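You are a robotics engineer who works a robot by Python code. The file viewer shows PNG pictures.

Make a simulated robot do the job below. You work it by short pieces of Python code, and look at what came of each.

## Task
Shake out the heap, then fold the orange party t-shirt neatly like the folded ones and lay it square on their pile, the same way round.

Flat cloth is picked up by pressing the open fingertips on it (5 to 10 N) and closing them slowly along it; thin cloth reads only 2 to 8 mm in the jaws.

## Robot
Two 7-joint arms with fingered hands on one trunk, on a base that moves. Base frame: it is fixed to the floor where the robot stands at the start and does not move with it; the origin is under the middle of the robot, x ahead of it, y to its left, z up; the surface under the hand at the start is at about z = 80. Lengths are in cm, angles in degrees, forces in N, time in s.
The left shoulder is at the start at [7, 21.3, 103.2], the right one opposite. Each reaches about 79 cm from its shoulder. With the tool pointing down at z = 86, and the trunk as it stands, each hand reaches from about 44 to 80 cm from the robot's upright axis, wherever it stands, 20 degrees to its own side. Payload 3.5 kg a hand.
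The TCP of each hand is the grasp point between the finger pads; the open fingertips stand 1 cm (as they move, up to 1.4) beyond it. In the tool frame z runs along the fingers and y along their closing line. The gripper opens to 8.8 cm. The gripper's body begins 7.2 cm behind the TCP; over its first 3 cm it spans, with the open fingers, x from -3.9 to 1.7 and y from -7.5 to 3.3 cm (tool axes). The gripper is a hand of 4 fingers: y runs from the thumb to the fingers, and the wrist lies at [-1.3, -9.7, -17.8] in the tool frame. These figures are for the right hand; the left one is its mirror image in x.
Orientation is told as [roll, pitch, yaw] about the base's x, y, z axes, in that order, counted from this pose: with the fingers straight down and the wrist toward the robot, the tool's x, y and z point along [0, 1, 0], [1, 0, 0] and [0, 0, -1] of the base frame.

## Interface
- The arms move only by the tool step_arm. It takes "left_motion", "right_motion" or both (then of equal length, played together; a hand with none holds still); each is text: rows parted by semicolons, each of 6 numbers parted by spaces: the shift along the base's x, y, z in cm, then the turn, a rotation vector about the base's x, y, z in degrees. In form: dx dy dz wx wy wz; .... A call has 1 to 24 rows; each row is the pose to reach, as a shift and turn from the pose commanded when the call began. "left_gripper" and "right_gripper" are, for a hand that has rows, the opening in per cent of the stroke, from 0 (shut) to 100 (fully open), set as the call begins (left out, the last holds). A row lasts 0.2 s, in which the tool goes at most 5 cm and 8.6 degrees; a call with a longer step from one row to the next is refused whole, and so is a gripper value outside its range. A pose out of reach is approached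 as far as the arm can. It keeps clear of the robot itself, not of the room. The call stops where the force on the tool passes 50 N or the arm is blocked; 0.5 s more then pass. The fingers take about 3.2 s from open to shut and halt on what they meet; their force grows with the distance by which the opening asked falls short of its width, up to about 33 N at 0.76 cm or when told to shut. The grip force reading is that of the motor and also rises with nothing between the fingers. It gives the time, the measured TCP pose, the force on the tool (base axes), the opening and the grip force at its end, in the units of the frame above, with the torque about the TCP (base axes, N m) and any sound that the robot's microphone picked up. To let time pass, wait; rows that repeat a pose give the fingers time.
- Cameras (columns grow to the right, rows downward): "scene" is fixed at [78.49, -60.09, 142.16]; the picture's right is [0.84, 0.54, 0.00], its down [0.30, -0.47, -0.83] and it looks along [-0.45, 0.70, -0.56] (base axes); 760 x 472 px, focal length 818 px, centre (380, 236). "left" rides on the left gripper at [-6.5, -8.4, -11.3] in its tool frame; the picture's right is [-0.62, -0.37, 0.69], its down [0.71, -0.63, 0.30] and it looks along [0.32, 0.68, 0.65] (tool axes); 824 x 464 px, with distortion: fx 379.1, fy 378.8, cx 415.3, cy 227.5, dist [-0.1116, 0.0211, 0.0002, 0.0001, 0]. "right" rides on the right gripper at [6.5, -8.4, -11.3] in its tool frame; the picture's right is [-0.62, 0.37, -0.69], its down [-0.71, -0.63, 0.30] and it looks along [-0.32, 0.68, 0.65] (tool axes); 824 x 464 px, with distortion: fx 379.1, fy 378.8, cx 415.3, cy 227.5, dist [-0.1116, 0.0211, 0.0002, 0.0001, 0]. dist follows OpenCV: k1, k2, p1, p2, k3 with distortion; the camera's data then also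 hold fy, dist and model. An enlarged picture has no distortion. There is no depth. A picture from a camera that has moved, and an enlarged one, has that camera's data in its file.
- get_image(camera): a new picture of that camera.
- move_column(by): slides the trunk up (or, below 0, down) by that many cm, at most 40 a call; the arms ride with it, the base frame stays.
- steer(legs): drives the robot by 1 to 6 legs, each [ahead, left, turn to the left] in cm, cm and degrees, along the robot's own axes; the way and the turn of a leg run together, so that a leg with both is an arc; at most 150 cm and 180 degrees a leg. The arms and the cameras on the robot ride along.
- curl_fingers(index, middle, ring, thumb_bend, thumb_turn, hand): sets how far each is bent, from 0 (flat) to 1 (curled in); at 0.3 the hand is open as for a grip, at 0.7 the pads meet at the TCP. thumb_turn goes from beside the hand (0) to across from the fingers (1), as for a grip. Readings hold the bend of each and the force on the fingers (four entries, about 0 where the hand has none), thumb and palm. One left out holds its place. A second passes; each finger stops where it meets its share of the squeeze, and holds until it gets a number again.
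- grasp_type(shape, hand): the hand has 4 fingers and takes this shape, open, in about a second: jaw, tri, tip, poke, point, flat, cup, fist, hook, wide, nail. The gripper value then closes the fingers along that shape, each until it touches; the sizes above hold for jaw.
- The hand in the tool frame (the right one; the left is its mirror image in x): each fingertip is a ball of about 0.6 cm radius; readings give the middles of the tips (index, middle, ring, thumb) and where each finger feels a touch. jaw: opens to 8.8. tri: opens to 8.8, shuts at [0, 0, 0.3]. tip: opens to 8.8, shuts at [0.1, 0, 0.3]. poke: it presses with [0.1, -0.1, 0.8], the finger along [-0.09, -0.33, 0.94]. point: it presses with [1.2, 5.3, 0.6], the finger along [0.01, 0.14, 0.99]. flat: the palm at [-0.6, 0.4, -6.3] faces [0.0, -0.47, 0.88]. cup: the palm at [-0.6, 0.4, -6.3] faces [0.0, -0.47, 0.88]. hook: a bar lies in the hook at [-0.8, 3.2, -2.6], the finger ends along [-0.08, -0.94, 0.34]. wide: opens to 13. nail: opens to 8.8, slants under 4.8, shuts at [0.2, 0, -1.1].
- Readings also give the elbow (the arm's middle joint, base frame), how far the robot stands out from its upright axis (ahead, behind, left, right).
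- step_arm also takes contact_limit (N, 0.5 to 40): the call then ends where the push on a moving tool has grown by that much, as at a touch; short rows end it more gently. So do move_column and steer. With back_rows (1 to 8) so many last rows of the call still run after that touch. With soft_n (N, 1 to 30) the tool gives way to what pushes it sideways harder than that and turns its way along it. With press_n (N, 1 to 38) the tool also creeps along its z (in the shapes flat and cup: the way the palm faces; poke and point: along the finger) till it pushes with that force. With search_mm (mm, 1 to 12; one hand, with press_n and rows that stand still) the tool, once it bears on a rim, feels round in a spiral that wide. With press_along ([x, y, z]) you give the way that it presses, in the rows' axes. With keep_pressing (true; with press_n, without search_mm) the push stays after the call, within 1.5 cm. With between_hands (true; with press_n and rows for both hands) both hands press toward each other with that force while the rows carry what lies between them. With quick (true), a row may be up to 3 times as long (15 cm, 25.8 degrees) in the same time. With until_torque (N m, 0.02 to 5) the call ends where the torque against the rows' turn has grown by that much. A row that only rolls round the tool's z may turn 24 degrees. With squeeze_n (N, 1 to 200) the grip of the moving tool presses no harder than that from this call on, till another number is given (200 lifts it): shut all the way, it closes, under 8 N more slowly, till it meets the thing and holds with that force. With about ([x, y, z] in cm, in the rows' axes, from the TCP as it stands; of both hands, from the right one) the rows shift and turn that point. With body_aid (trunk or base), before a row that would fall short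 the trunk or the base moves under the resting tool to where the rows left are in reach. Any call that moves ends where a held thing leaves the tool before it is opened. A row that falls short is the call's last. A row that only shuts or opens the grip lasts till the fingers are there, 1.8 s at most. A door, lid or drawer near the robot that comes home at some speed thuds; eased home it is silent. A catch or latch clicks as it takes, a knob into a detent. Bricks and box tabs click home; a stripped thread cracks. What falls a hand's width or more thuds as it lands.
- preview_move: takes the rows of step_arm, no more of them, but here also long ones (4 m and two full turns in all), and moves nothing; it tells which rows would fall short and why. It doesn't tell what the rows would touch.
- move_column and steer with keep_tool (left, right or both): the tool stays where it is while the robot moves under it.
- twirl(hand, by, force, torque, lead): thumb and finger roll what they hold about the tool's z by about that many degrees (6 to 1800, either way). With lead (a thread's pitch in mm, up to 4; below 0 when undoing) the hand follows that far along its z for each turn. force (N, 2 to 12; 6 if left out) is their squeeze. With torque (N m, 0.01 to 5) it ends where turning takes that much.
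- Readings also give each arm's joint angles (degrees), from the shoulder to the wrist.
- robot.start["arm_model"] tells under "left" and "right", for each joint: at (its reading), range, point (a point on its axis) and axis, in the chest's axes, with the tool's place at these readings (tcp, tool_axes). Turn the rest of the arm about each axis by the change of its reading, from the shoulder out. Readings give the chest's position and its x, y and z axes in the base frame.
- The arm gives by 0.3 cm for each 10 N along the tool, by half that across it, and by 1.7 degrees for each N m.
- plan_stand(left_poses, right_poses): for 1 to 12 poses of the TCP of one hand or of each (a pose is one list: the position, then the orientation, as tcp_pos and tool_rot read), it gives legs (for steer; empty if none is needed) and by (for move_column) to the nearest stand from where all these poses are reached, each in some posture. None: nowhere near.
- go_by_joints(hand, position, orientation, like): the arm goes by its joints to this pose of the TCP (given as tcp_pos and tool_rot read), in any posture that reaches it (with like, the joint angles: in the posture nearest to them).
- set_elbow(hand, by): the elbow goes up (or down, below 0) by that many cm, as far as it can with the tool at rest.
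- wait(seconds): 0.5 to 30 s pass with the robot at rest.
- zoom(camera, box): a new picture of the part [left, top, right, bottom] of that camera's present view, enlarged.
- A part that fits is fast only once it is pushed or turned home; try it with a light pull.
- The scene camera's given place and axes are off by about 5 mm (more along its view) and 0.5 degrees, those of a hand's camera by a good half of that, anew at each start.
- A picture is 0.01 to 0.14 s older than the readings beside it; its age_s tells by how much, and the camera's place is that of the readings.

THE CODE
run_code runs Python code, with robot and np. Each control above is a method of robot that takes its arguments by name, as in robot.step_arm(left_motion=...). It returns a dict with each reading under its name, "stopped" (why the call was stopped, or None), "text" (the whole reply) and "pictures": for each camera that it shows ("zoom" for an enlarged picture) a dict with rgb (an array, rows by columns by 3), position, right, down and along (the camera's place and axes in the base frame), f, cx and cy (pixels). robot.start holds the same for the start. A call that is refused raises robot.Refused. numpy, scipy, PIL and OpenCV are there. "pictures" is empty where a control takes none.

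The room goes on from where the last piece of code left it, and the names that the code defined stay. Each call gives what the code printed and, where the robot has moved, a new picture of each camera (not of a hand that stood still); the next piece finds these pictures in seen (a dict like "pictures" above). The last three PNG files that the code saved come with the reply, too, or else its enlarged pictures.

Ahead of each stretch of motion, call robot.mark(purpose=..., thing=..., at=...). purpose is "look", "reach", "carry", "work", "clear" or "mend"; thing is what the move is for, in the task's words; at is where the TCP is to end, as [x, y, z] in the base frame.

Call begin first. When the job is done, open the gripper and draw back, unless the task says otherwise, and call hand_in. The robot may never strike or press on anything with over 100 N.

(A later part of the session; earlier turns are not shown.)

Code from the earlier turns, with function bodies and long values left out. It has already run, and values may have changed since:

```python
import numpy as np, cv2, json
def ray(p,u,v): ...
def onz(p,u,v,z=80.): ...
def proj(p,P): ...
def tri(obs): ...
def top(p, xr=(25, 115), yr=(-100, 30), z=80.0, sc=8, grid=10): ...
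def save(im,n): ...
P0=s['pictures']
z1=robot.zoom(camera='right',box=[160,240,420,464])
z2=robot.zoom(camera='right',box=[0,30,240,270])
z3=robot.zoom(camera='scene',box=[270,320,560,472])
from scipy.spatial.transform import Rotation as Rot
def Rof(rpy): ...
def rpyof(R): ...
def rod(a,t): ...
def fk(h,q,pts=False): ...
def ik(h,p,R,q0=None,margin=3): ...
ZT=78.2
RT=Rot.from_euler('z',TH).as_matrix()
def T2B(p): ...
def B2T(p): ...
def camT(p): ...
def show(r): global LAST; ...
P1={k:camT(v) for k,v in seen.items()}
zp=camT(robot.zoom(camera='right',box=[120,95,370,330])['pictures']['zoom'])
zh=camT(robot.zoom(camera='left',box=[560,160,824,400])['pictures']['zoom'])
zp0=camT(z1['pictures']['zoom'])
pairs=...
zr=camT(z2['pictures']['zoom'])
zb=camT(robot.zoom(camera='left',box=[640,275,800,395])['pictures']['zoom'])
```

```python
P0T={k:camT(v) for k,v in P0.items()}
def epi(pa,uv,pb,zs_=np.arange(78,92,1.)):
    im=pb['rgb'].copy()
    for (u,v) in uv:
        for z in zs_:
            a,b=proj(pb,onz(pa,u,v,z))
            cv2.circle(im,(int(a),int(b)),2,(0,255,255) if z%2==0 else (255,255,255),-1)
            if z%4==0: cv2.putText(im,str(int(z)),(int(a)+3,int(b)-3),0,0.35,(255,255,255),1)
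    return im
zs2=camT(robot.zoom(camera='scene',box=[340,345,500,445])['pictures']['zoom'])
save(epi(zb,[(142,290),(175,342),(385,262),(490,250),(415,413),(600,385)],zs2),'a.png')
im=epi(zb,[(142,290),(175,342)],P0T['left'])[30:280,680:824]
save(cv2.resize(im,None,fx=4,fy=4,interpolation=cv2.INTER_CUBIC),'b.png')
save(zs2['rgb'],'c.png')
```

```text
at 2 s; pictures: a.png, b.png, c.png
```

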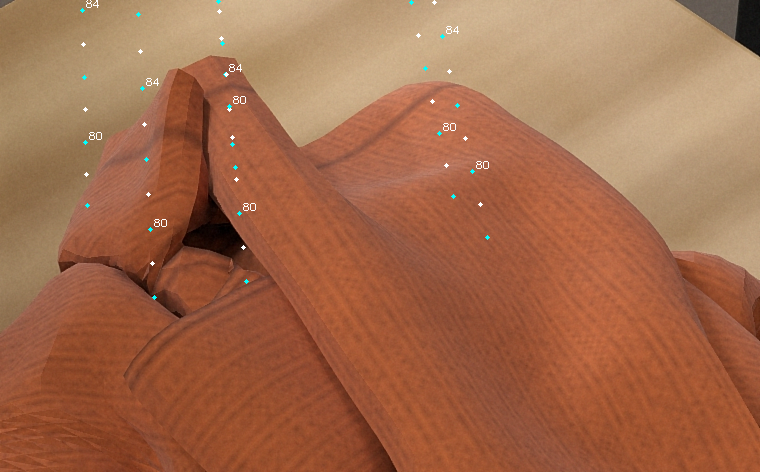

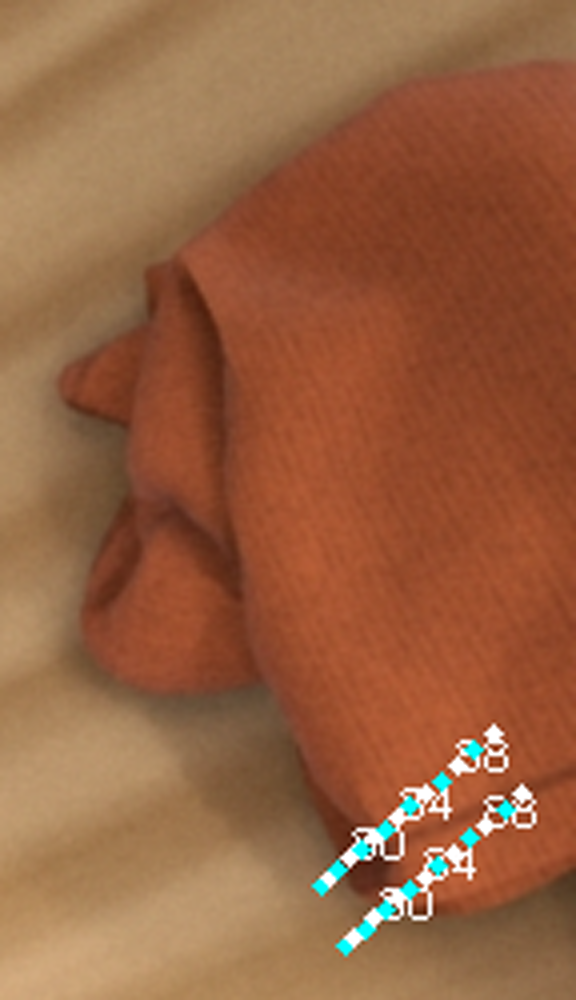

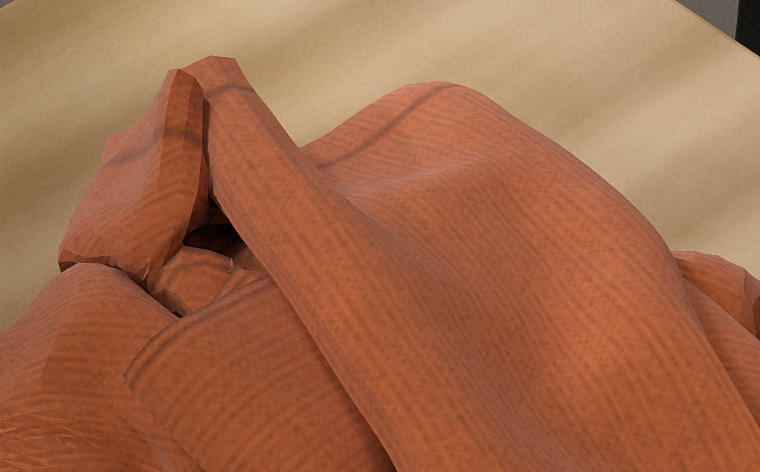

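```python
from scipy.spatial.transform import Slerp
from scipy.interpolate import PchipInterpolator
def cur(h):
    return B2T(LAST[h+'_tcp_pos']),RT.T@Rof(LAST[h+'_tool_rot'])
def asR(o): 
    o=np.array(o,float);return o if o.shape==(3,3) else Rof(o)
def rows_from(h,poses):
    p0,Ra=cur(h);out=[]
    for p,R in poses:
        d=RT@(np.array(p)-p0);w=RT@Rot.from_matrix(R@Ra.T).as_rotvec(degrees=True)
        out.append(' '.join(f'{x:.2f}' for x in np.r_[d,w]))
    return '; '.join(out)
def plan(ways,v=4.0,w=7.5,n=None,hold=0):
    # ways: {hand:[(pos,rot or None),...]} same count for both hands; smooth path through the points
    K={}
    for h,ws in ways.items():
        p,R=cur(h);ps=[p];Rs=[R]
        for q,o in ws: ps.append(np.array(q,float) if q is not None else ps[-1]);Rs.append(Rs[-1] if o is None else asR(o))
        K[h]=(np.array(ps),Rot.from_matrix(np.array(Rs)))
    seg=np.max([np.maximum(np.linalg.norm(np.diff(ps,axis=0),axis=1)/v,np.degrees((Rs[1:]*Rs[:-1].inv()).magnitude())/w) for ps,Rs in K.values()],axis=0)+1e-3
    t=np.r_[0,np.cumsum(seg)]
    N=n or max(1,int(np.ceil(t[-1]*1.12))+1)
    while True:
        sp=np.ones(N)
        if N>=4: sp[0]=sp[-1]=0.5
        tt=np.cumsum(sp)/sp.sum()*t[-1];tt[-1]=t[-1];tt=np.minimum(tt,t[-1])
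        out={};ok=True
        for h,(ps,Rs) in K.items():
            P=PchipInterpolator(t,ps)(tt);RR=Slerp(t,Rs)(tt)
            if np.linalg.norm(np.diff(np.r_[ps[:1],P],axis=0),axis=1).max()>4.85: ok=False
            RA=Rot.concatenate([Rs[0],RR])
            if np.degrees((RA[1:]*RA[:-1].inv()).magnitude()).max()>8.3: ok=False
            out[h]=list(zip(P,RR.as_matrix()));out[h]+= [out[h][-1]]*hold
        if ok: return out
        N+=1
def preview(ways,**k):
    pl=plan(ways,**k);N=len(next(iter(pl.values())))
    idx=np.unique(np.linspace(0,N-1,min(N,24)).round().astype(int))
    r=robot.preview_move(**{h+'_motion':rows_from(h,[pl[h][i] for i in idx]) for h in pl});print(N,'rows:',r['text'])
def run(pl,grip=None,quiet=False,**kw):
    N=len(next(iter(pl.values())));nc=int(np.ceil(N/24));cuts=np.linspace(0,N,nc+1).round().astype(int)
    global LAST
    for a,b in zip(cuts[:-1],cuts[1:]):
        args={h+'_motion':rows_from(h,pl[h][a:b]) for h in pl}
        if grip and a==0: args.update({h+'_gripper':g for h,g in grip.items()})
        r=robot.step_arm(**args,**kw);LAST=r
        if r['stopped']: break
    if not quiet or r['stopped']: show(r)
    extra=[l for l in r['text'].split('\n') if not l.startswith(('left_','right_','time','trunk','robot x','stands','chest'))]
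    if extra: print(extra)
    return r
def go(ways,grip=None,v=4.0,w=7.5,n=None,hold=0,**kw): return run(plan(ways,v,w,n,hold),grip,**kw)
def mark(purpose,thing,at): robot.mark(purpose=purpose,thing=thing,at=[float(round(x,1)) for x in T2B(at)])
def pic(c): return camT(robot.get_image(camera=c)['pictures'][c])
def zoom(c,box): return camT(robot.zoom(camera=c,box=[int(x) for x in box])['pictures']['zoom'])
SH='orange party t-shirt'
W={'left':[([13,-10.3,88],[0,0,0])]}
preview(W)
mark('reach',SH,[13,-10.3,79.5])
r=go(W,grip={'left':62})
```

```text
8 rows: every row is in reach
left fingertips at the last pose, as now bent (base frame): [[53.4, -5.8, 87.9], [53.9, -4.5, 87.8], [54.3, -3.1, 88.1], [44.0, -2.5, 87.9]]
t 4.1 stopped None
left T [ 12.92 -10.27  88.03] rot [-0.  -0.2  0.1] F [-0.2, -0.4, -0.4] w 5.63 gf 0.0 ff [0.0, 0.0, 0.1, 0.0, 0.0, 0.1] q [134.3, 22.8, 56.5, 122.1, 60.2, 10.1, 4.8] elb [ -7.  10. 122.]
right T [  8.01 -57.35 115.43] rot [-0.4  0.1 -0.5] F [0.1, 0.1, 0.0] w 8.79 gf 0.0 ff [0.0, 0.0, 0.1, 0.0, 0.0, 0.0] q [163.3, -9.2, -68.4, 88.0, -75.8, -36.2, 13.4] elb [-19. -40. 131.]
base T [-34.96 -20.6 ] -0.2 chest z 103.23
["left joints allow a turn about the tool's z of: [210.0, -90.0]"]
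at 4 s; pictures: scene, left
```

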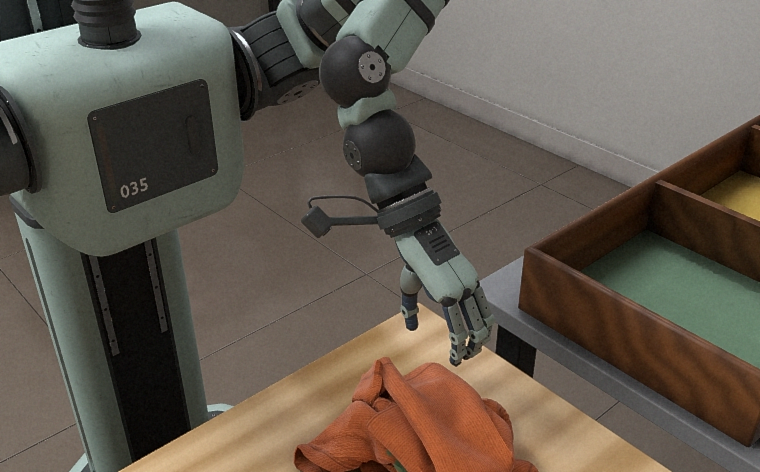

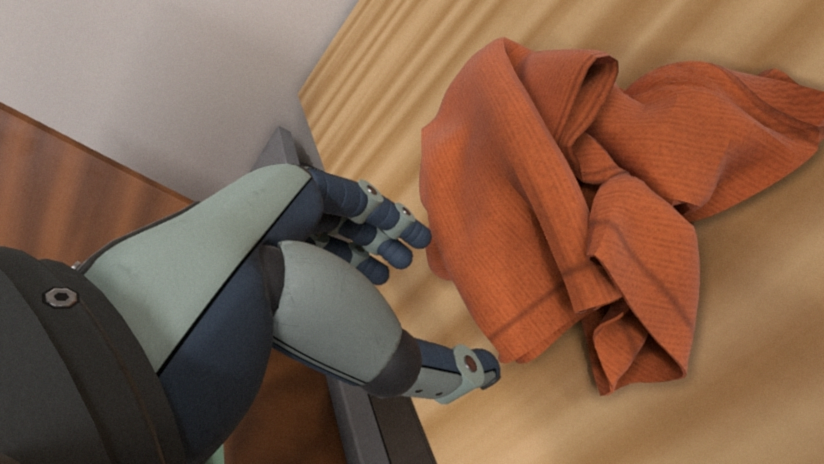

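```python
P2={k:camT(v) for k,v in seen.items()}
zd=zoom('left',[470,220,720,410])
ze=zoom('left',[530,35,690,200])
```

```text
at 4 s; pictures: 016_zoom.png, 017_zoom.png
```

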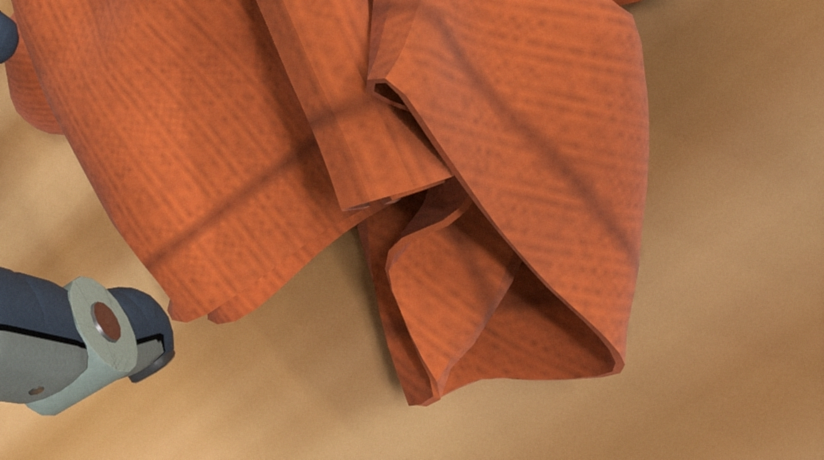

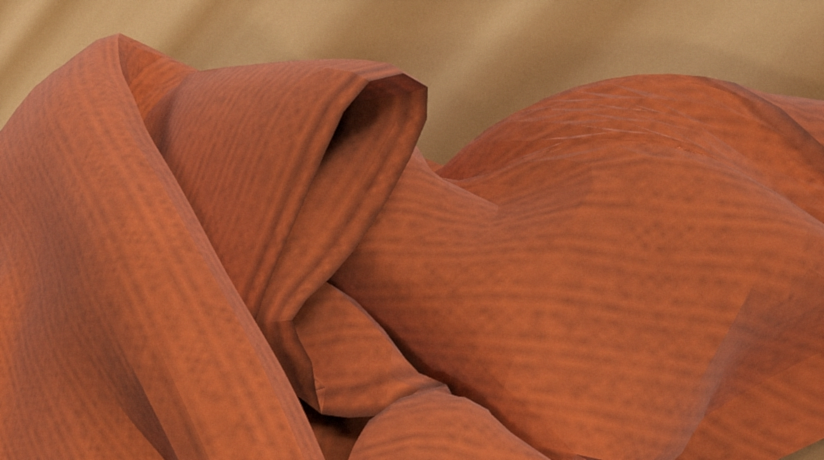

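```python
r=go({'left':[([13,-10.3,82.5],[0,0,0])]},v=3,quiet=True)
r=go({'left':[([13,-10.3,78.2],[0,0,0])]},v=0.6,contact_limit=5)
```

```text
["left joints allow a turn about the tool's z of: [210.0, -100.0]"]
t 7.1 stopped stopped in row 5 (left hand): the force on the tool changed by as much as was asked; the commanded pose now lies on the row's line, as far along as the tool got
left T [ 13.08 -10.32  81.45] rot [-0.1 -0.5  0.2] F [0.2, 0.6, 2.7] w 5.6 gf 0.0 ff [0.0, 0.0, 0.0, 0.0, 0.1, 0.0] q [125.1, 20.3, 52.3, 121.7, 57.1, 21.3, 6.2] elb [ -4.   9. 118.]
right T [  8.02 -57.35 115.41] rot [-0.4  0.1 -0.5] F [0.0, 0.2, 0.0] w 8.79 gf 0.0 ff [0.1, 0.0, 0.1, 0.0, 0.0, 0.0] q [163.2, -9.1, -68.3, 87.9, -75.8, -36.3, 13.5] elb [-19. -40. 131.]
base T [-34.96 -20.6 ] -0.2 chest z 103.19
["left joints allow a turn about the tool's z of: [210.0, -100.0]", "stopped in row 5 (left hand): the force on the tool changed by as much as was asked; the commanded pose now lies on the row's line, as far along as the tool got"]
at 7 s; pictures: scene, left
```

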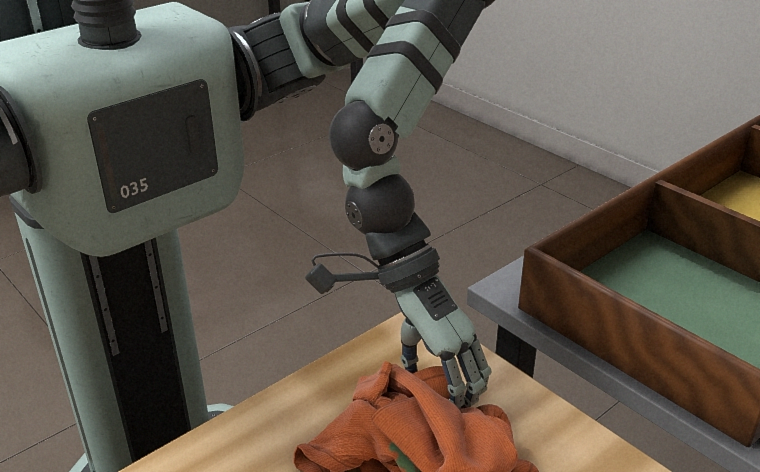

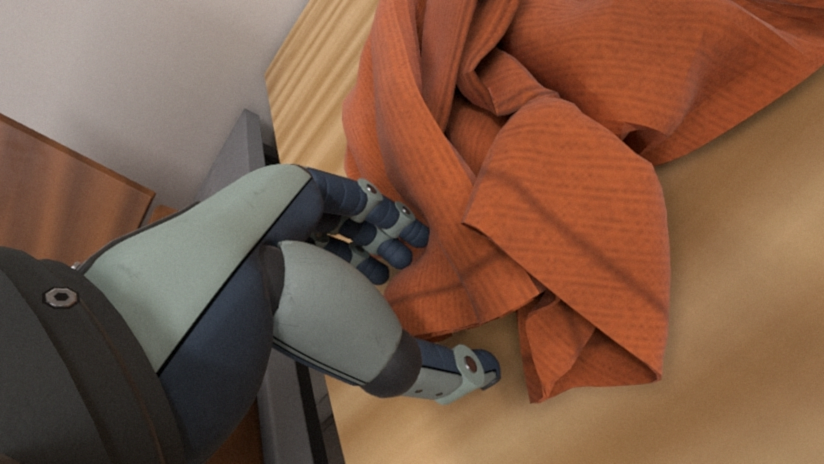

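```python
Z='0 0 0 0 0 0'
def still(n): return '; '.join([Z]*n)
r=robot.step_arm(left_motion=still(3),press_n=6);show(r)
r=robot.step_arm(left_motion=still(10),left_gripper=0,press_n=6);show(r);print(r['text'][-400:]);print(r['left_fingertips'])
```

```text
t 8.1 stopped None
left T [ 13.11 -10.34  81.36] rot [-0.1 -0.2 -0.2] F [0.4, 0.6, 5.0] w 5.6 gf 0.0 ff [0.1, 0.0, 0.0, 0.0, 0.0, 0.1] q [124.9, 20.6, 52.2, 121.4, 56.6, 21.0, 5.3] elb [ -4.   9. 118.]
right T [  7.98 -57.35 115.44] rot [-0.4  0.  -0.5] F [0.0, 0.1, 0.0] w 8.79 gf 0.0 ff [0.0, 0.0, 0.1, 0.0, 0.0, 0.0] q [163.3, -9.2, -68.4, 87.9, -75.8, -36.3, 13.5] elb [-19. -40. 131.]
base T [-34.96 -20.6 ] -0.2 chest z 103.2
t 12.8 stopped None
left T [ 13.03 -10.39  81.37] rot [-0.1  0.  -0.3] F [-0.3, 0.0, 6.1] w 0.0 gf 32.9 ff [0.0, 0.0, 0.0, 0.0, 0.0, 0.1] q [124.9, 20.6, 52.2, 121.3, 56.4, 20.8, 5.0] elb [ -4.   9. 118.]
right T [  7.96 -57.37 115.44] rot [-0.4  0.  -0.5] F [0.0, -0.1, -0.2] w 8.79 gf 0.1 ff [0.1, 0.1, 0.0, 0.0, 0.0, 0.1] q [163.2, -9.1, -68.3, 87.9, -75.8, -36.3, 13.5] elb [-19. -40. 131.]
base T [-34.96 -20.6 ] -0.2 chest z 103.2
es: [163.2, -9.1, -68.3, 87.9, -75.8, -36.3, 13.5]
right_elbow: [10.4, -23.18, 131.19]
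left joints allow a turn about the tool's z of: [210.0, -100.0]
trunk travel left (down, up): [-59.5, 24.5]
robot x, y, heading: [0.05, -0.29, -16.6]
stands out: [52.0, 26.0, 36.0, 44.0]
chest position: [0.17, -0.11, 103.2]
chest axes: [[0.9588, -0.2842, -0.0019], [0.2842, 0.9588, 0.0005], [0.0017, -0.001, 1.0]]
[[-0.5, 0.87, 0.34], [0.99, 0.4, 0.52], [2.3, -0.1, 0.11], [-0.05, -0.7, 0.23]]
at 13 s; pictures: scene, left
```

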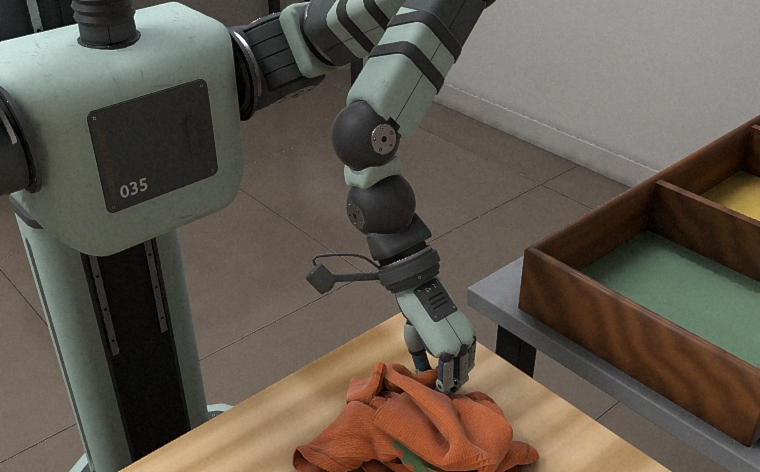

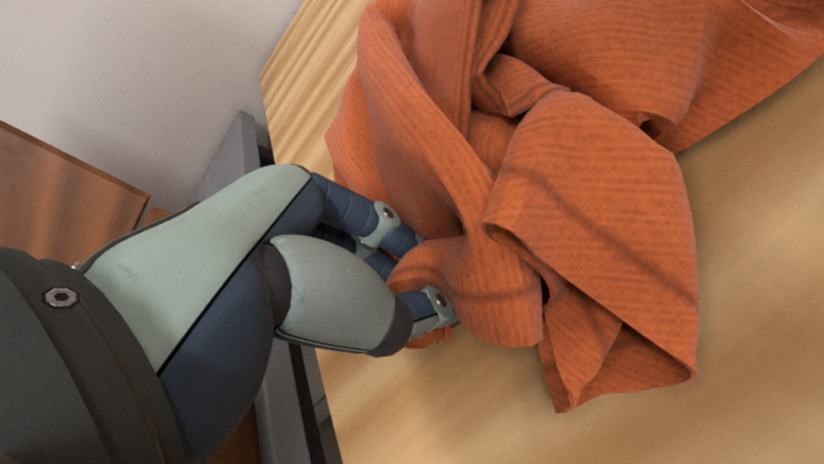

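```python
ZT=80.2
mark('work','shake out the heap: lift the t-shirt by its hem',[17,-15,133])
W={'left':[([14,-11.5,92],None),([17,-15,111],None)]}
r=go(W,v=3.5)
```

```text
t 16.0 stopped None
left T [ 16.96 -15.   110.69] rot [ 0.   0.2 -0.3] F [-0.7, -0.1, -0.4] w 0.0 gf 32.9 ff [0.0, 0.1, 0.0, 0.0, 0.0, 0.0] q [151.9, 8.7, 60.9, 80.9, 69.0, -28.2, -19.0] elb [-13.   3. 129.]
right T [  8.   -57.4  115.41] rot [-0.3  0.1 -0.5] F [0.2, -0.1, -0.2] w 8.79 gf 0.0 ff [0.1, 0.1, 0.0, 0.0, 0.1, 0.0] q [163.3, -9.2, -68.4, 88.0, -75.8, -36.3, 13.4] elb [-19. -40. 131.]
base T [-34.96 -20.6 ] -0.2 chest z 103.21
["left joints allow a turn about the tool's z of: [110.0, -30.0]"]
at 16 s; pictures: scene, left
```

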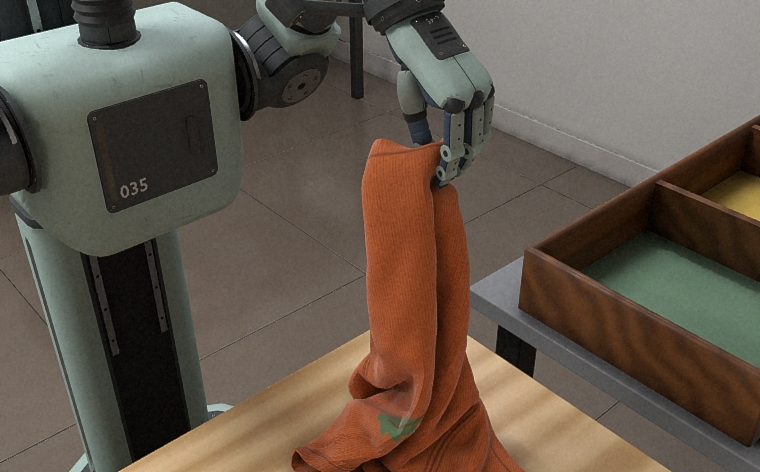

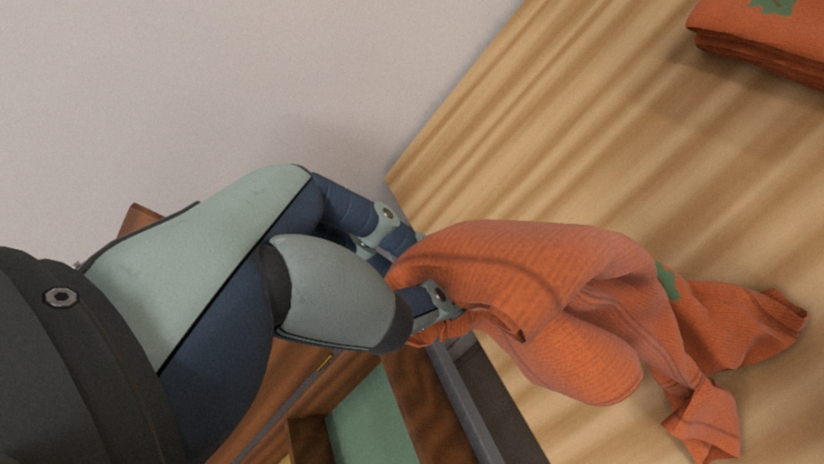

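```python
P3={k:camT(v) for k,v in seen.items()}
za=zoom('scene',[320,110,520,240])
zb=zoom('left',[380,200,660,420])
zc=zoom('scene',[280,300,560,472])
```

```text
at 16 s; pictures: 026_zoom.png, 027_zoom.png, 028_zoom.png
```

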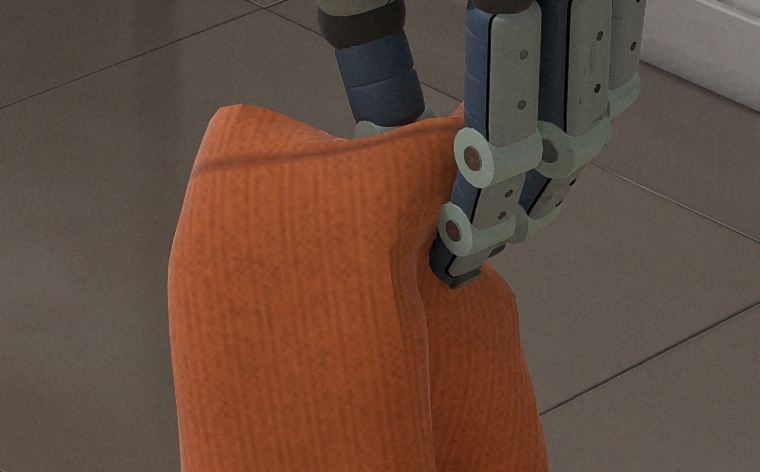

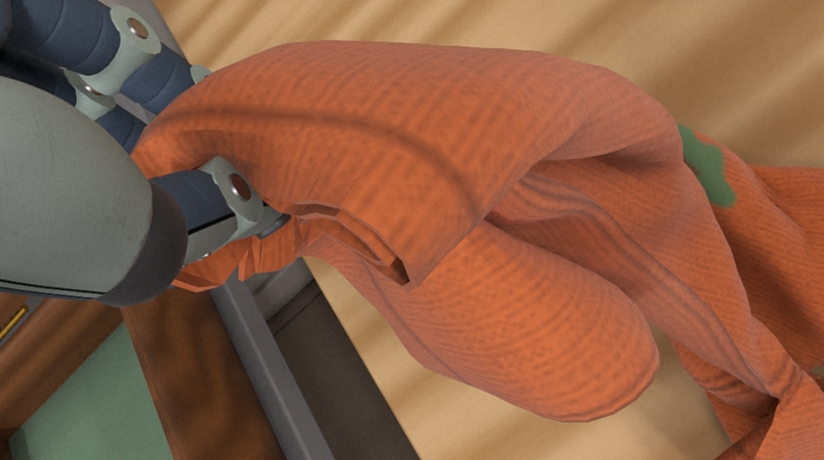

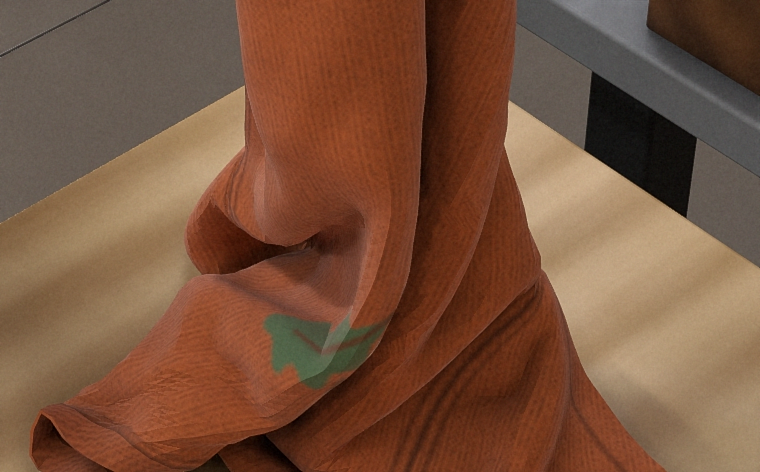

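```python
r=robot.move_column(by=23);show(r)
```

```text
t 19.6 stopped None
left T [ 17.01 -14.94 133.6 ] rot [ 0.   0.2 -0.3] F [-0.3, -0.4, -0.8] w 0.0 gf 32.9 ff [0.0, 0.0, 0.1, 0.0, 0.1, 0.0] q [151.3, 9.2, 62.1, 80.9, 70.1, -27.4, -19.5] elb [-13.   3. 152.]
right T [  8.08 -57.34 138.33] rot [-0.4  0.1 -0.5] F [0.1, -0.1, -0.1] w 8.79 gf 0.0 ff [0.0, 0.0, 0.0, 0.1, 0.0, 0.0] q [163.2, -9.3, -68.5, 88.3, -75.8, -36.1, 13.3] elb [-19. -40. 154.]
base T [-34.96 -20.6 ] -0.2 chest z 126.22
at 20 s; pictures: scene, right, left
```

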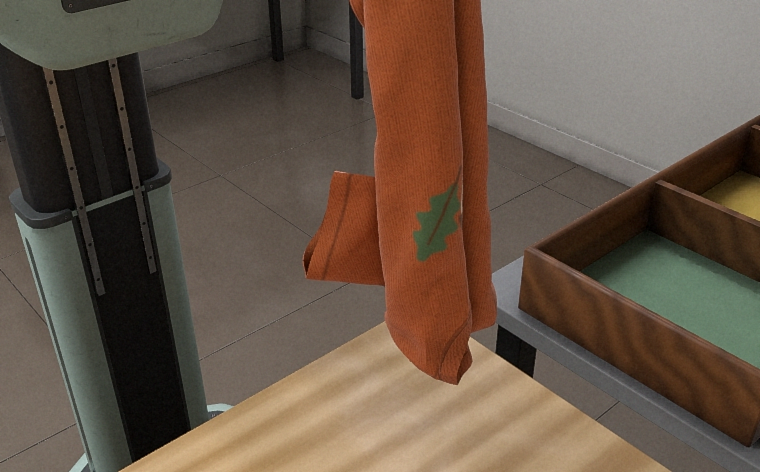

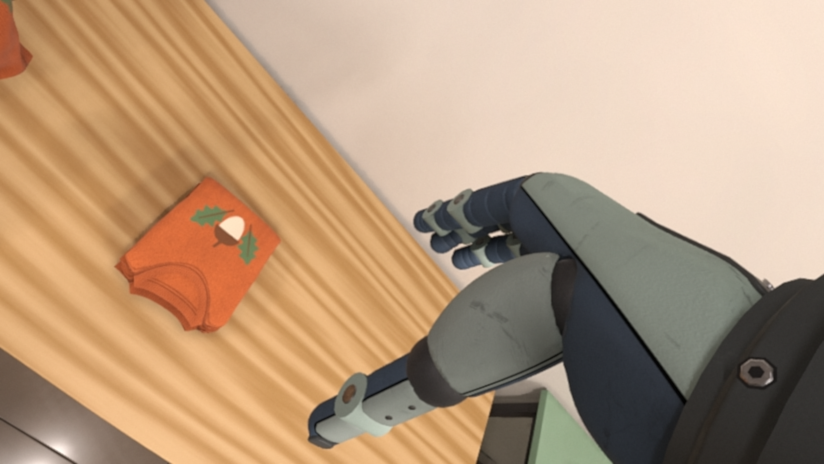

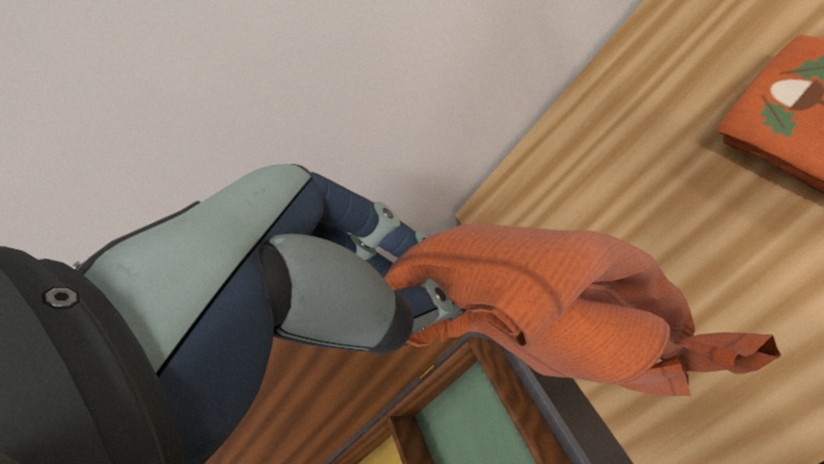

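```python
P4={k:camT(v) for k,v in seen.items()}
za=zoom('left',[400,210,790,410])
zb=zoom('scene',[290,0,520,200])
CAM={'right':(np.array([6.5,-8.4,-11.3]),np.array([[-0.62,0.37,-0.69],[-0.71,-0.63,0.30],[-0.32,0.68,0.65]])),
     'left':(np.array([-6.5,-8.4,-11.3]),np.array([[-0.62,-0.37,0.69],[0.71,-0.63,0.30],[0.32,0.68,0.65]]))}
def vcam(h,p,o):
    R=asR(o);c,A=CAM[h];d=dict(P4[h]);d['position']=np.array(p)+R@c
    d['right'],d['down'],d['along']=R@A[0],R@A[1],R@A[2];return d
def chestT(r=None):
    r=r or LAST;return B2T(r['chest position']),RT.T@np.array(r['chest axes']).T
def ikT(h,p,o,q0=None,dc=(0,0,0)):
    c,A=chestT();c=c+np.array(dc)
    return ik(h,A.T@(np.array(p)-c),A.T@asR(o),LAST[h+'_joint angles'] if q0 is None else q0)
pts=np.array([[17,-15,134],[12,-18,125],[12,-15,112],[8,-18,100],[17,-15,90]])
for p,o in [([8,-36,124],[0,-40,60]),([6,-34,122],[0,-45,45]),([6,-36,120],[0,-50,55]),([4,-32,120],[0,-45,35]),([10,-38,122],[0,-45,70])]:
    c=vcam('right',p,o);q,e1,e2=ikT('right',p,o)
    print(p,o,'cam',c['position'].round(0),'z',asR(o)[:,2].round(2),np.array(proj(c,pts)).T.round(0).tolist(),q.round(0),round(e1,1),round(e2,1))
```

```text
[8, -36, 124] [0, -40, 60] cam [ -4. -45. 127.] z [ 0.32  0.56 -0.77] [[433.0, 98.0], [338.0, 140.0], [218.0, 222.0], [85.0, 313.0], [120.0, 373.0]] [157.  15. -33. 126. -81. -11. -65.] 0.0 0.0
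[6, -34, 122] [0, -45, 45] cam [ -8. -39. 124.] z [ 0.5   0.5  -0.71] [[416.0, 71.0], [330.0, 120.0], [188.0, 210.0], [40.0, 331.0], [72.0, 381.0]] [155.  16. -32. 141. -81.   5. -79.] 1.6 2.8
[6, -36, 120] [0, -50, 55] cam [ -7. -44. 121.] z [ 0.44  0.63 -0.64] [[423.0, 98.0], [347.0, 134.0], [217.0, 221.0], [72.0, 327.0], [94.0, 400.0]] [150.  30. -31. 137. -81.  -7. -89.] 0.0 0.0
[4, -32, 120] [0, -45, 35] cam [-11. -35. 122.] z [ 0.58  0.41 -0.71] [[429.0, 48.0], [353.0, 104.0], [200.0, 195.0], [54.0, 329.0], [73.0, 368.0]] [150.  13. -27. 141. -81.  15. -78.] 5.3 8.8
[10, -38, 122] [0, -45, 70] cam [ -1. -49. 124.] z [ 0.24  0.66 -0.71] [[436.0, 111.0], [346.0, 141.0], [232.0, 226.0], [95.0, 309.0], [123.0, 391.0]] [147.  30. -23. 111. -81. -22. -65.] 0.0 0.0
at 21 s; pictures: 031_zoom.png, 032_zoom.png
```

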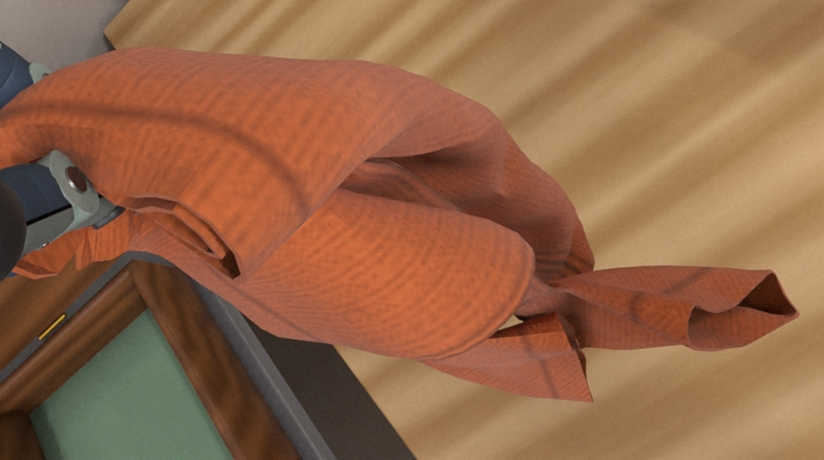

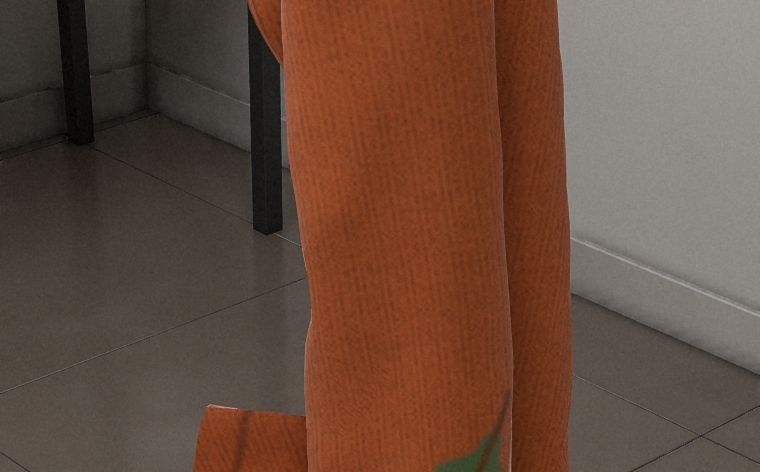

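```python
W={'right':[([8,-37,124],[0,-38,60])]}
preview(W)
mark('reach','hem corner of the hanging t-shirt',[8,-37,124])
r=go(W,grip={'right':65})
```

```text
12 rows: every row is in reach
right fingertips at the last pose, as now bent (base frame): [[39.0, -24.9, 127.0], [40.1, -25.9, 127.0], [40.9, -27.0, 127.2], [33.6, -30.7, 121.0]]
t 24.8 stopped None
left T [ 16.93 -15.   133.67] rot [ 0.1  0.2 -0.3] F [0.0, -0.4, -0.5] w 0.0 gf 32.9 ff [0.0, 0.0, 0.0, 0.1, 0.1, 0.0] q [151.4, 9.1, 62.0, 80.8, 70.2, -27.5, -19.6] elb [-13.   3. 152.]
right T [  7.86 -37.   124.13] rot [  0.2 -38.   59.9] F [-0.2, 0.1, -0.4] w 5.71 gf 0.2 ff [0.0, 0.0, 0.0, 0.1, 0.1, 0.0] q [162.3, 19.8, -30.6, 126.4, -72.7, -15.0, -64.5] elb [-18. -53. 151.]
base T [-34.96 -20.6 ] -0.2 chest z 126.2
["right joints allow a turn about the tool's z of: [50.0, -150.0]"]
at 25 s; pictures: scene, right
```

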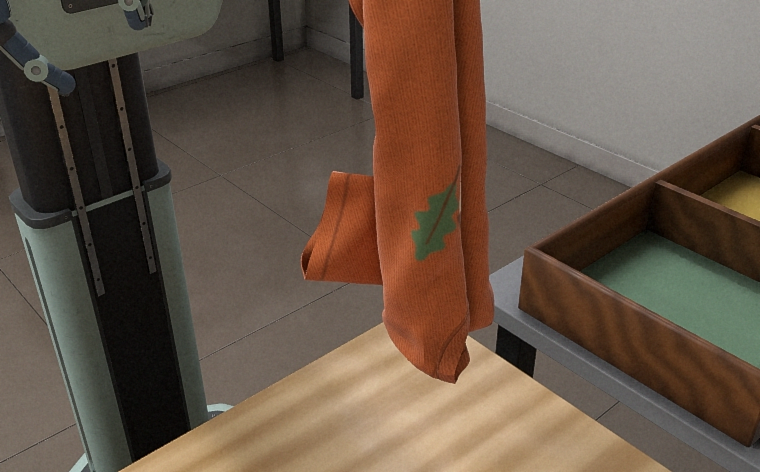

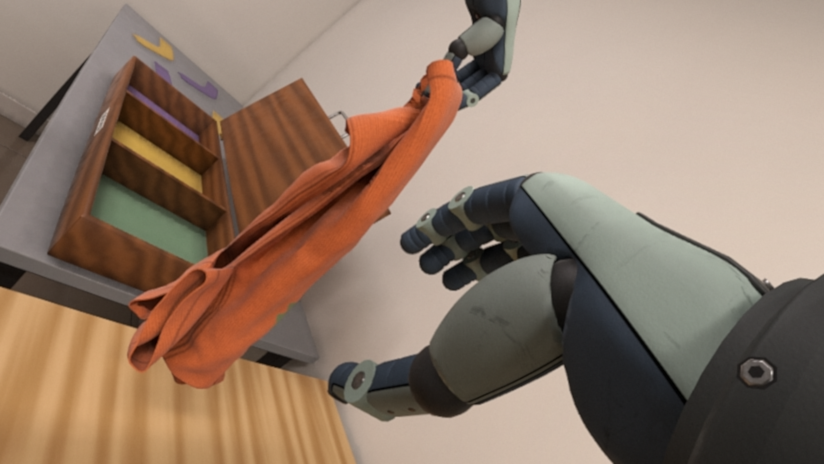

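```python
P5={k:camT(v) for k,v in seen.items()}
def upright(ps,target,f=1200,W=800,H=900,up=(0,0,1)):
    if isinstance(ps,dict): ps=[ps]
    o=np.array(ps[0]['position']);a=np.array(target)-o;a/=np.linalg.norm(a)
    rt=np.cross(a,up);rt/=np.linalg.norm(rt);dn=np.cross(a,rt)
    U,V=np.meshgrid(np.arange(W),np.arange(H))
    D=a+((U-W/2)/f)[...,None]*rt+((V-H/2)/f)[...,None]*dn
    im=np.zeros((H,W,3),np.uint8)
    for p in ps:
        u,v=proj(p,o+D*30);h,w=p['rgb'].shape[:2];ok=(u>=0)&(v>=0)&(u<=w-1)&(v<=h-1)
        t=cv2.remap(np.ascontiguousarray(p['rgb']),u.astype(np.float32),v.astype(np.float32),cv2.INTER_CUBIC,borderMode=cv2.BORDER_REPLICATE);im[ok]=t[ok]
    return dict(position=o,right=rt,down=dn,along=a,f=f,cx=W/2,cy=H/2,rgb=im)
za=zoom('right',[300,40,500,170]);zb=zoom('right',[240,130,440,260]);zc=zoom('right',[110,230,330,400])
U1=upright([P5['right'],zc,zb,za],[15,-15,124],f=1500);save(U1['rgb'],'a.png')
U2=upright([P5['right'],za,zb,zc],[13,-15,103],f=1500);save(U2['rgb'],'b.png')
```

```text
at 25 s; pictures: a.png, b.png
```

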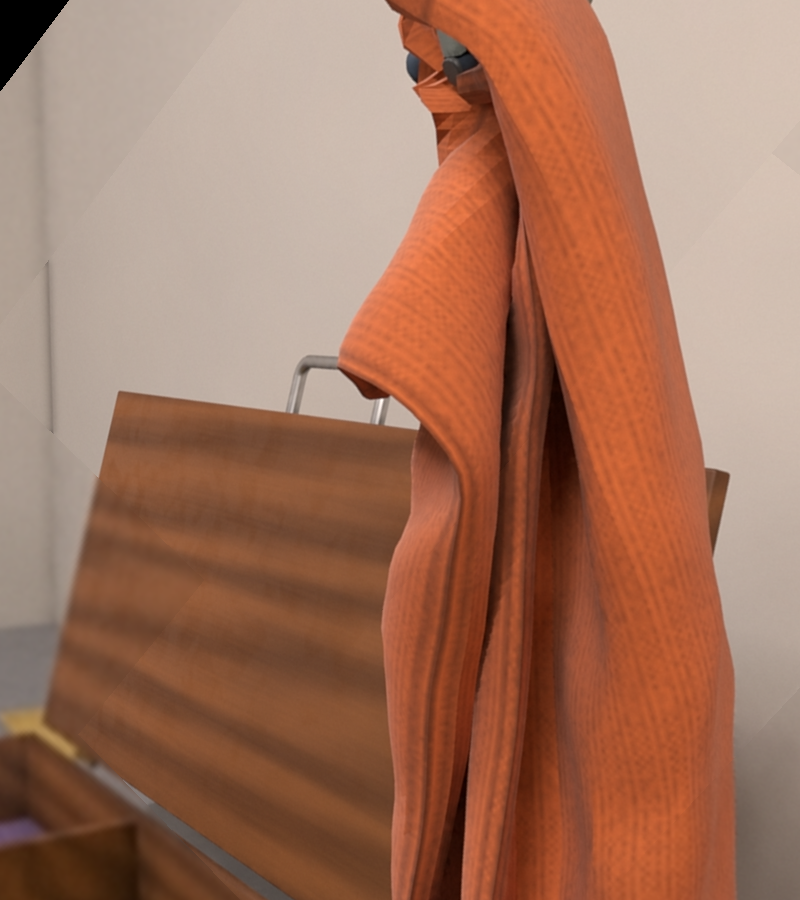

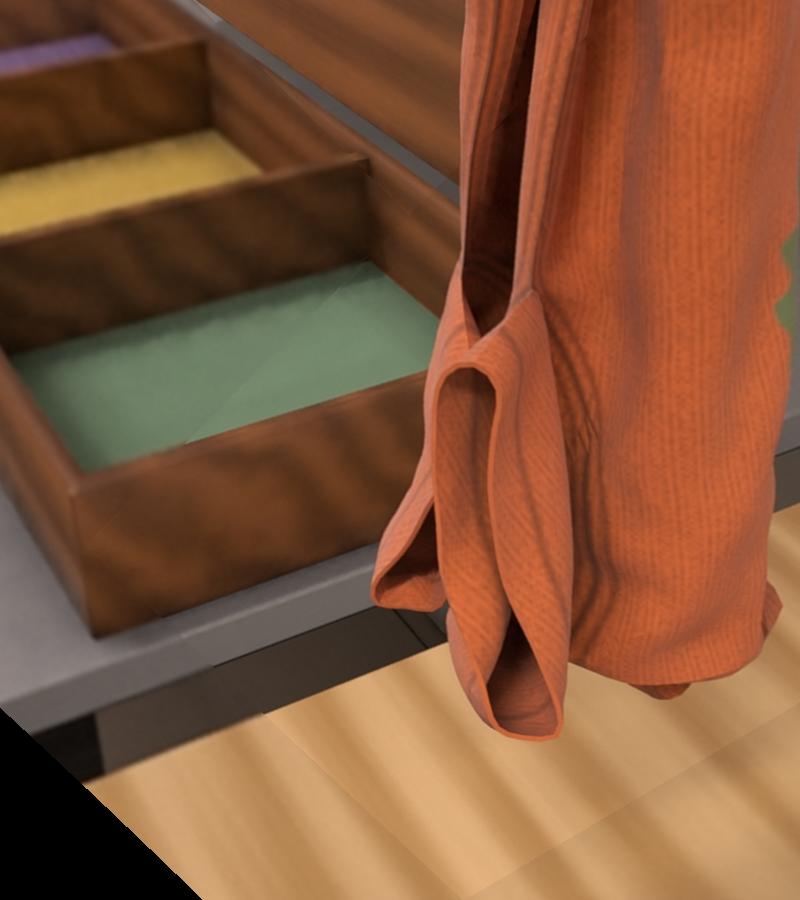

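```python
zl=zoom('left',[470,280,700,410])
def epir(pa,uv,pb,ds):
    im=pb['rgb'].copy()
    for (u,v) in uv:
        d=ray(pa,u,v)
        for t in ds:
            a,b=proj(pb,pa['position']+d*t)
            cv2.circle(im,(int(a),int(b)),2,(0,255,255) if t%2==0 else (255,255,255),-1)
            if t%2==0: cv2.putText(im,str(int(t)),(int(a)+3,int(b)-3),0,0.35,(255,255,255),1)
    return im
save(epir(U1,[(340,362),(380,397),(462,470),(415,425)],zl,np.arange(28,44)),'a.png')
zr=zoom('right',[325,95,395,165]);U3=upright([P5['right'],za,zb,zr],onz(U1,400,380,126) if 0 else U1['position']+ray(U1,410,350)*35,f=3200,H=800);save(U3['rgb'],'b.png')
save(zl['rgb'],'c.png')
```

```text
at 25 s; pictures: a.png, b.png, c.png
```

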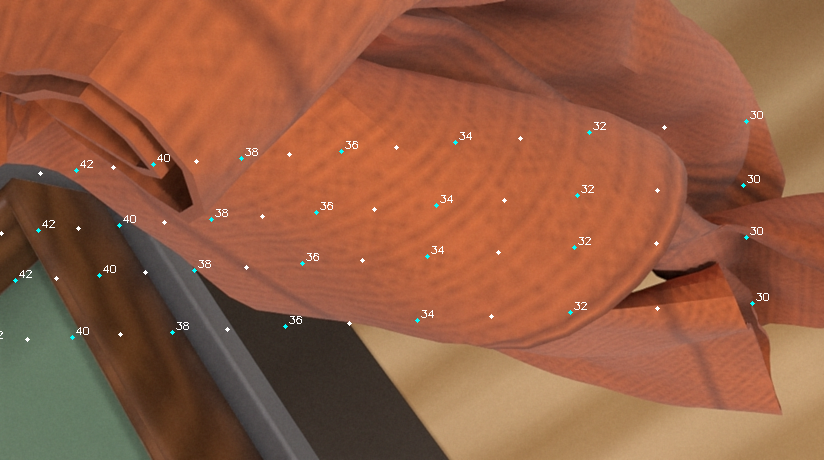

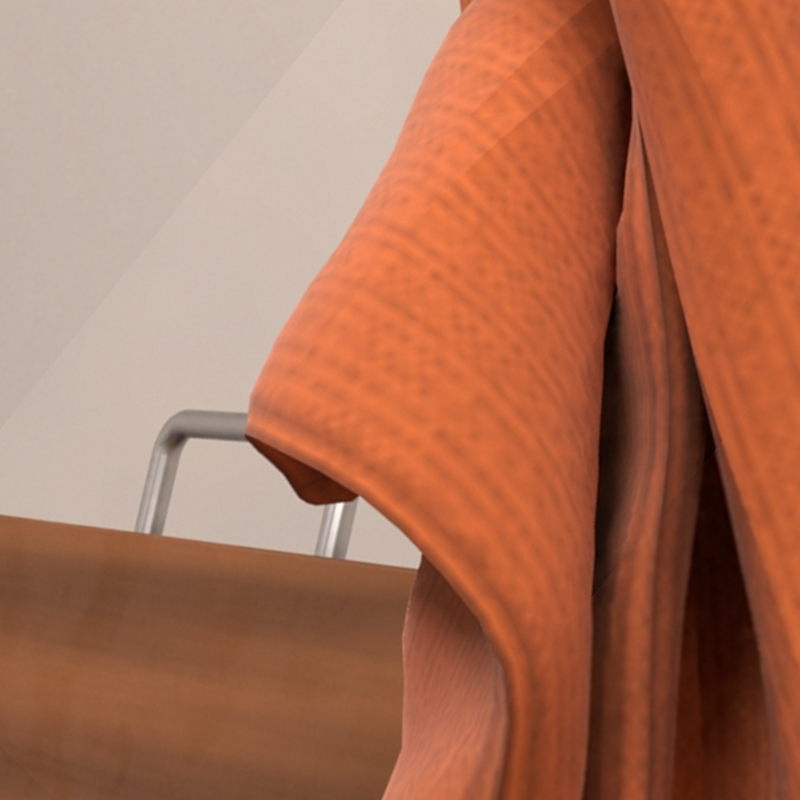

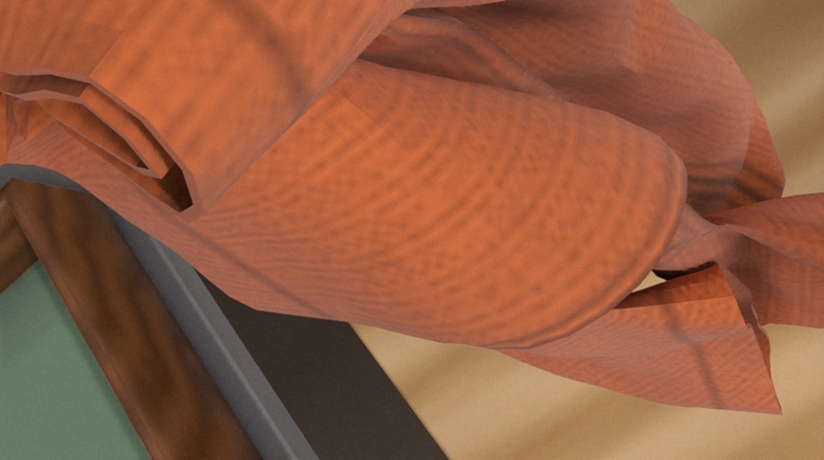

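```python
for nm,uv,d in [('seam low',(462,470),30.7),('seam mid',(415,422),30.6),('seam',(380,392),31.1),('seam top',(340,362),33),('tip34',(375,397),34),('tip35',(375,397),35.3),('tip37',(375,397),37)]:
    X=U1['position']+ray(U1,*uv)*d;print(nm,X.round(1),np.round(proj(zl,X)),np.round(proj(P4['scene'],X)))
print(zl['position'],U1['position'])
for uv in [(10,160),(130,215),(250,305),(380,330),(510,348)]:
    print(uv,[onz(zl,*uv,z).round(1).tolist() for z in (131,128,126,124,122)])
```

```text
seam low [ 13.  -20.5 124.2] [689. 126.] [344.  -4.]
seam mid [ 12.2 -20.  125.2] [689. 188.] [342. -22.]
seam [ 11.8 -19.2 125.8] [646. 243.] [349. -34.]
seam top [ 12.1 -17.1 126.3] [491. 316.] [374. -46.]
tip34 [ 13.3 -16.6 125.5] [429. 265.] [389. -32.]
tip35 [ 14.  -15.5 125.4] [346. 269.] [407. -31.]
tip37 [ 14.8 -14.1 125.2] [248. 275.] [430. -30.]
[  8.53719227 -21.46283411 145.04      ] [ -4.5277997  -45.49958274 128.01      ]
(10, 160) [[16.2, -14.3, 131.0], [17.8, -12.8, 128.0], [18.9, -11.7, 126.0], [20.0, -10.7, 124.0], [21.1, -9.7, 122.0]]
(130, 215) [[14.5, -15.4, 131.0], [15.7, -14.1, 128.0], [16.6, -13.2, 126.0], [17.4, -12.4, 124.0], [18.3, -11.5, 122.0]]
(250, 305) [[12.7, -16.1, 131.0], [13.6, -14.9, 128.0], [14.2, -14.1, 126.0], [14.8, -13.4, 124.0], [15.4, -12.6, 122.0]]
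(380, 330) [[11.7, -17.1, 131.0], [12.4, -16.2, 128.0], [12.9, -15.6, 126.0], [13.3, -15.0, 124.0], [13.8, -14.4, 122.0]]
(510, 348) [[10.9, -18.1, 131.0], [11.4, -17.4, 128.0], [11.8, -16.9, 126.0], [12.1, -16.4, 124.0], [12.4, -16.0, 122.0]]
at 25 s; pictures: none, as the robot has not moved
```

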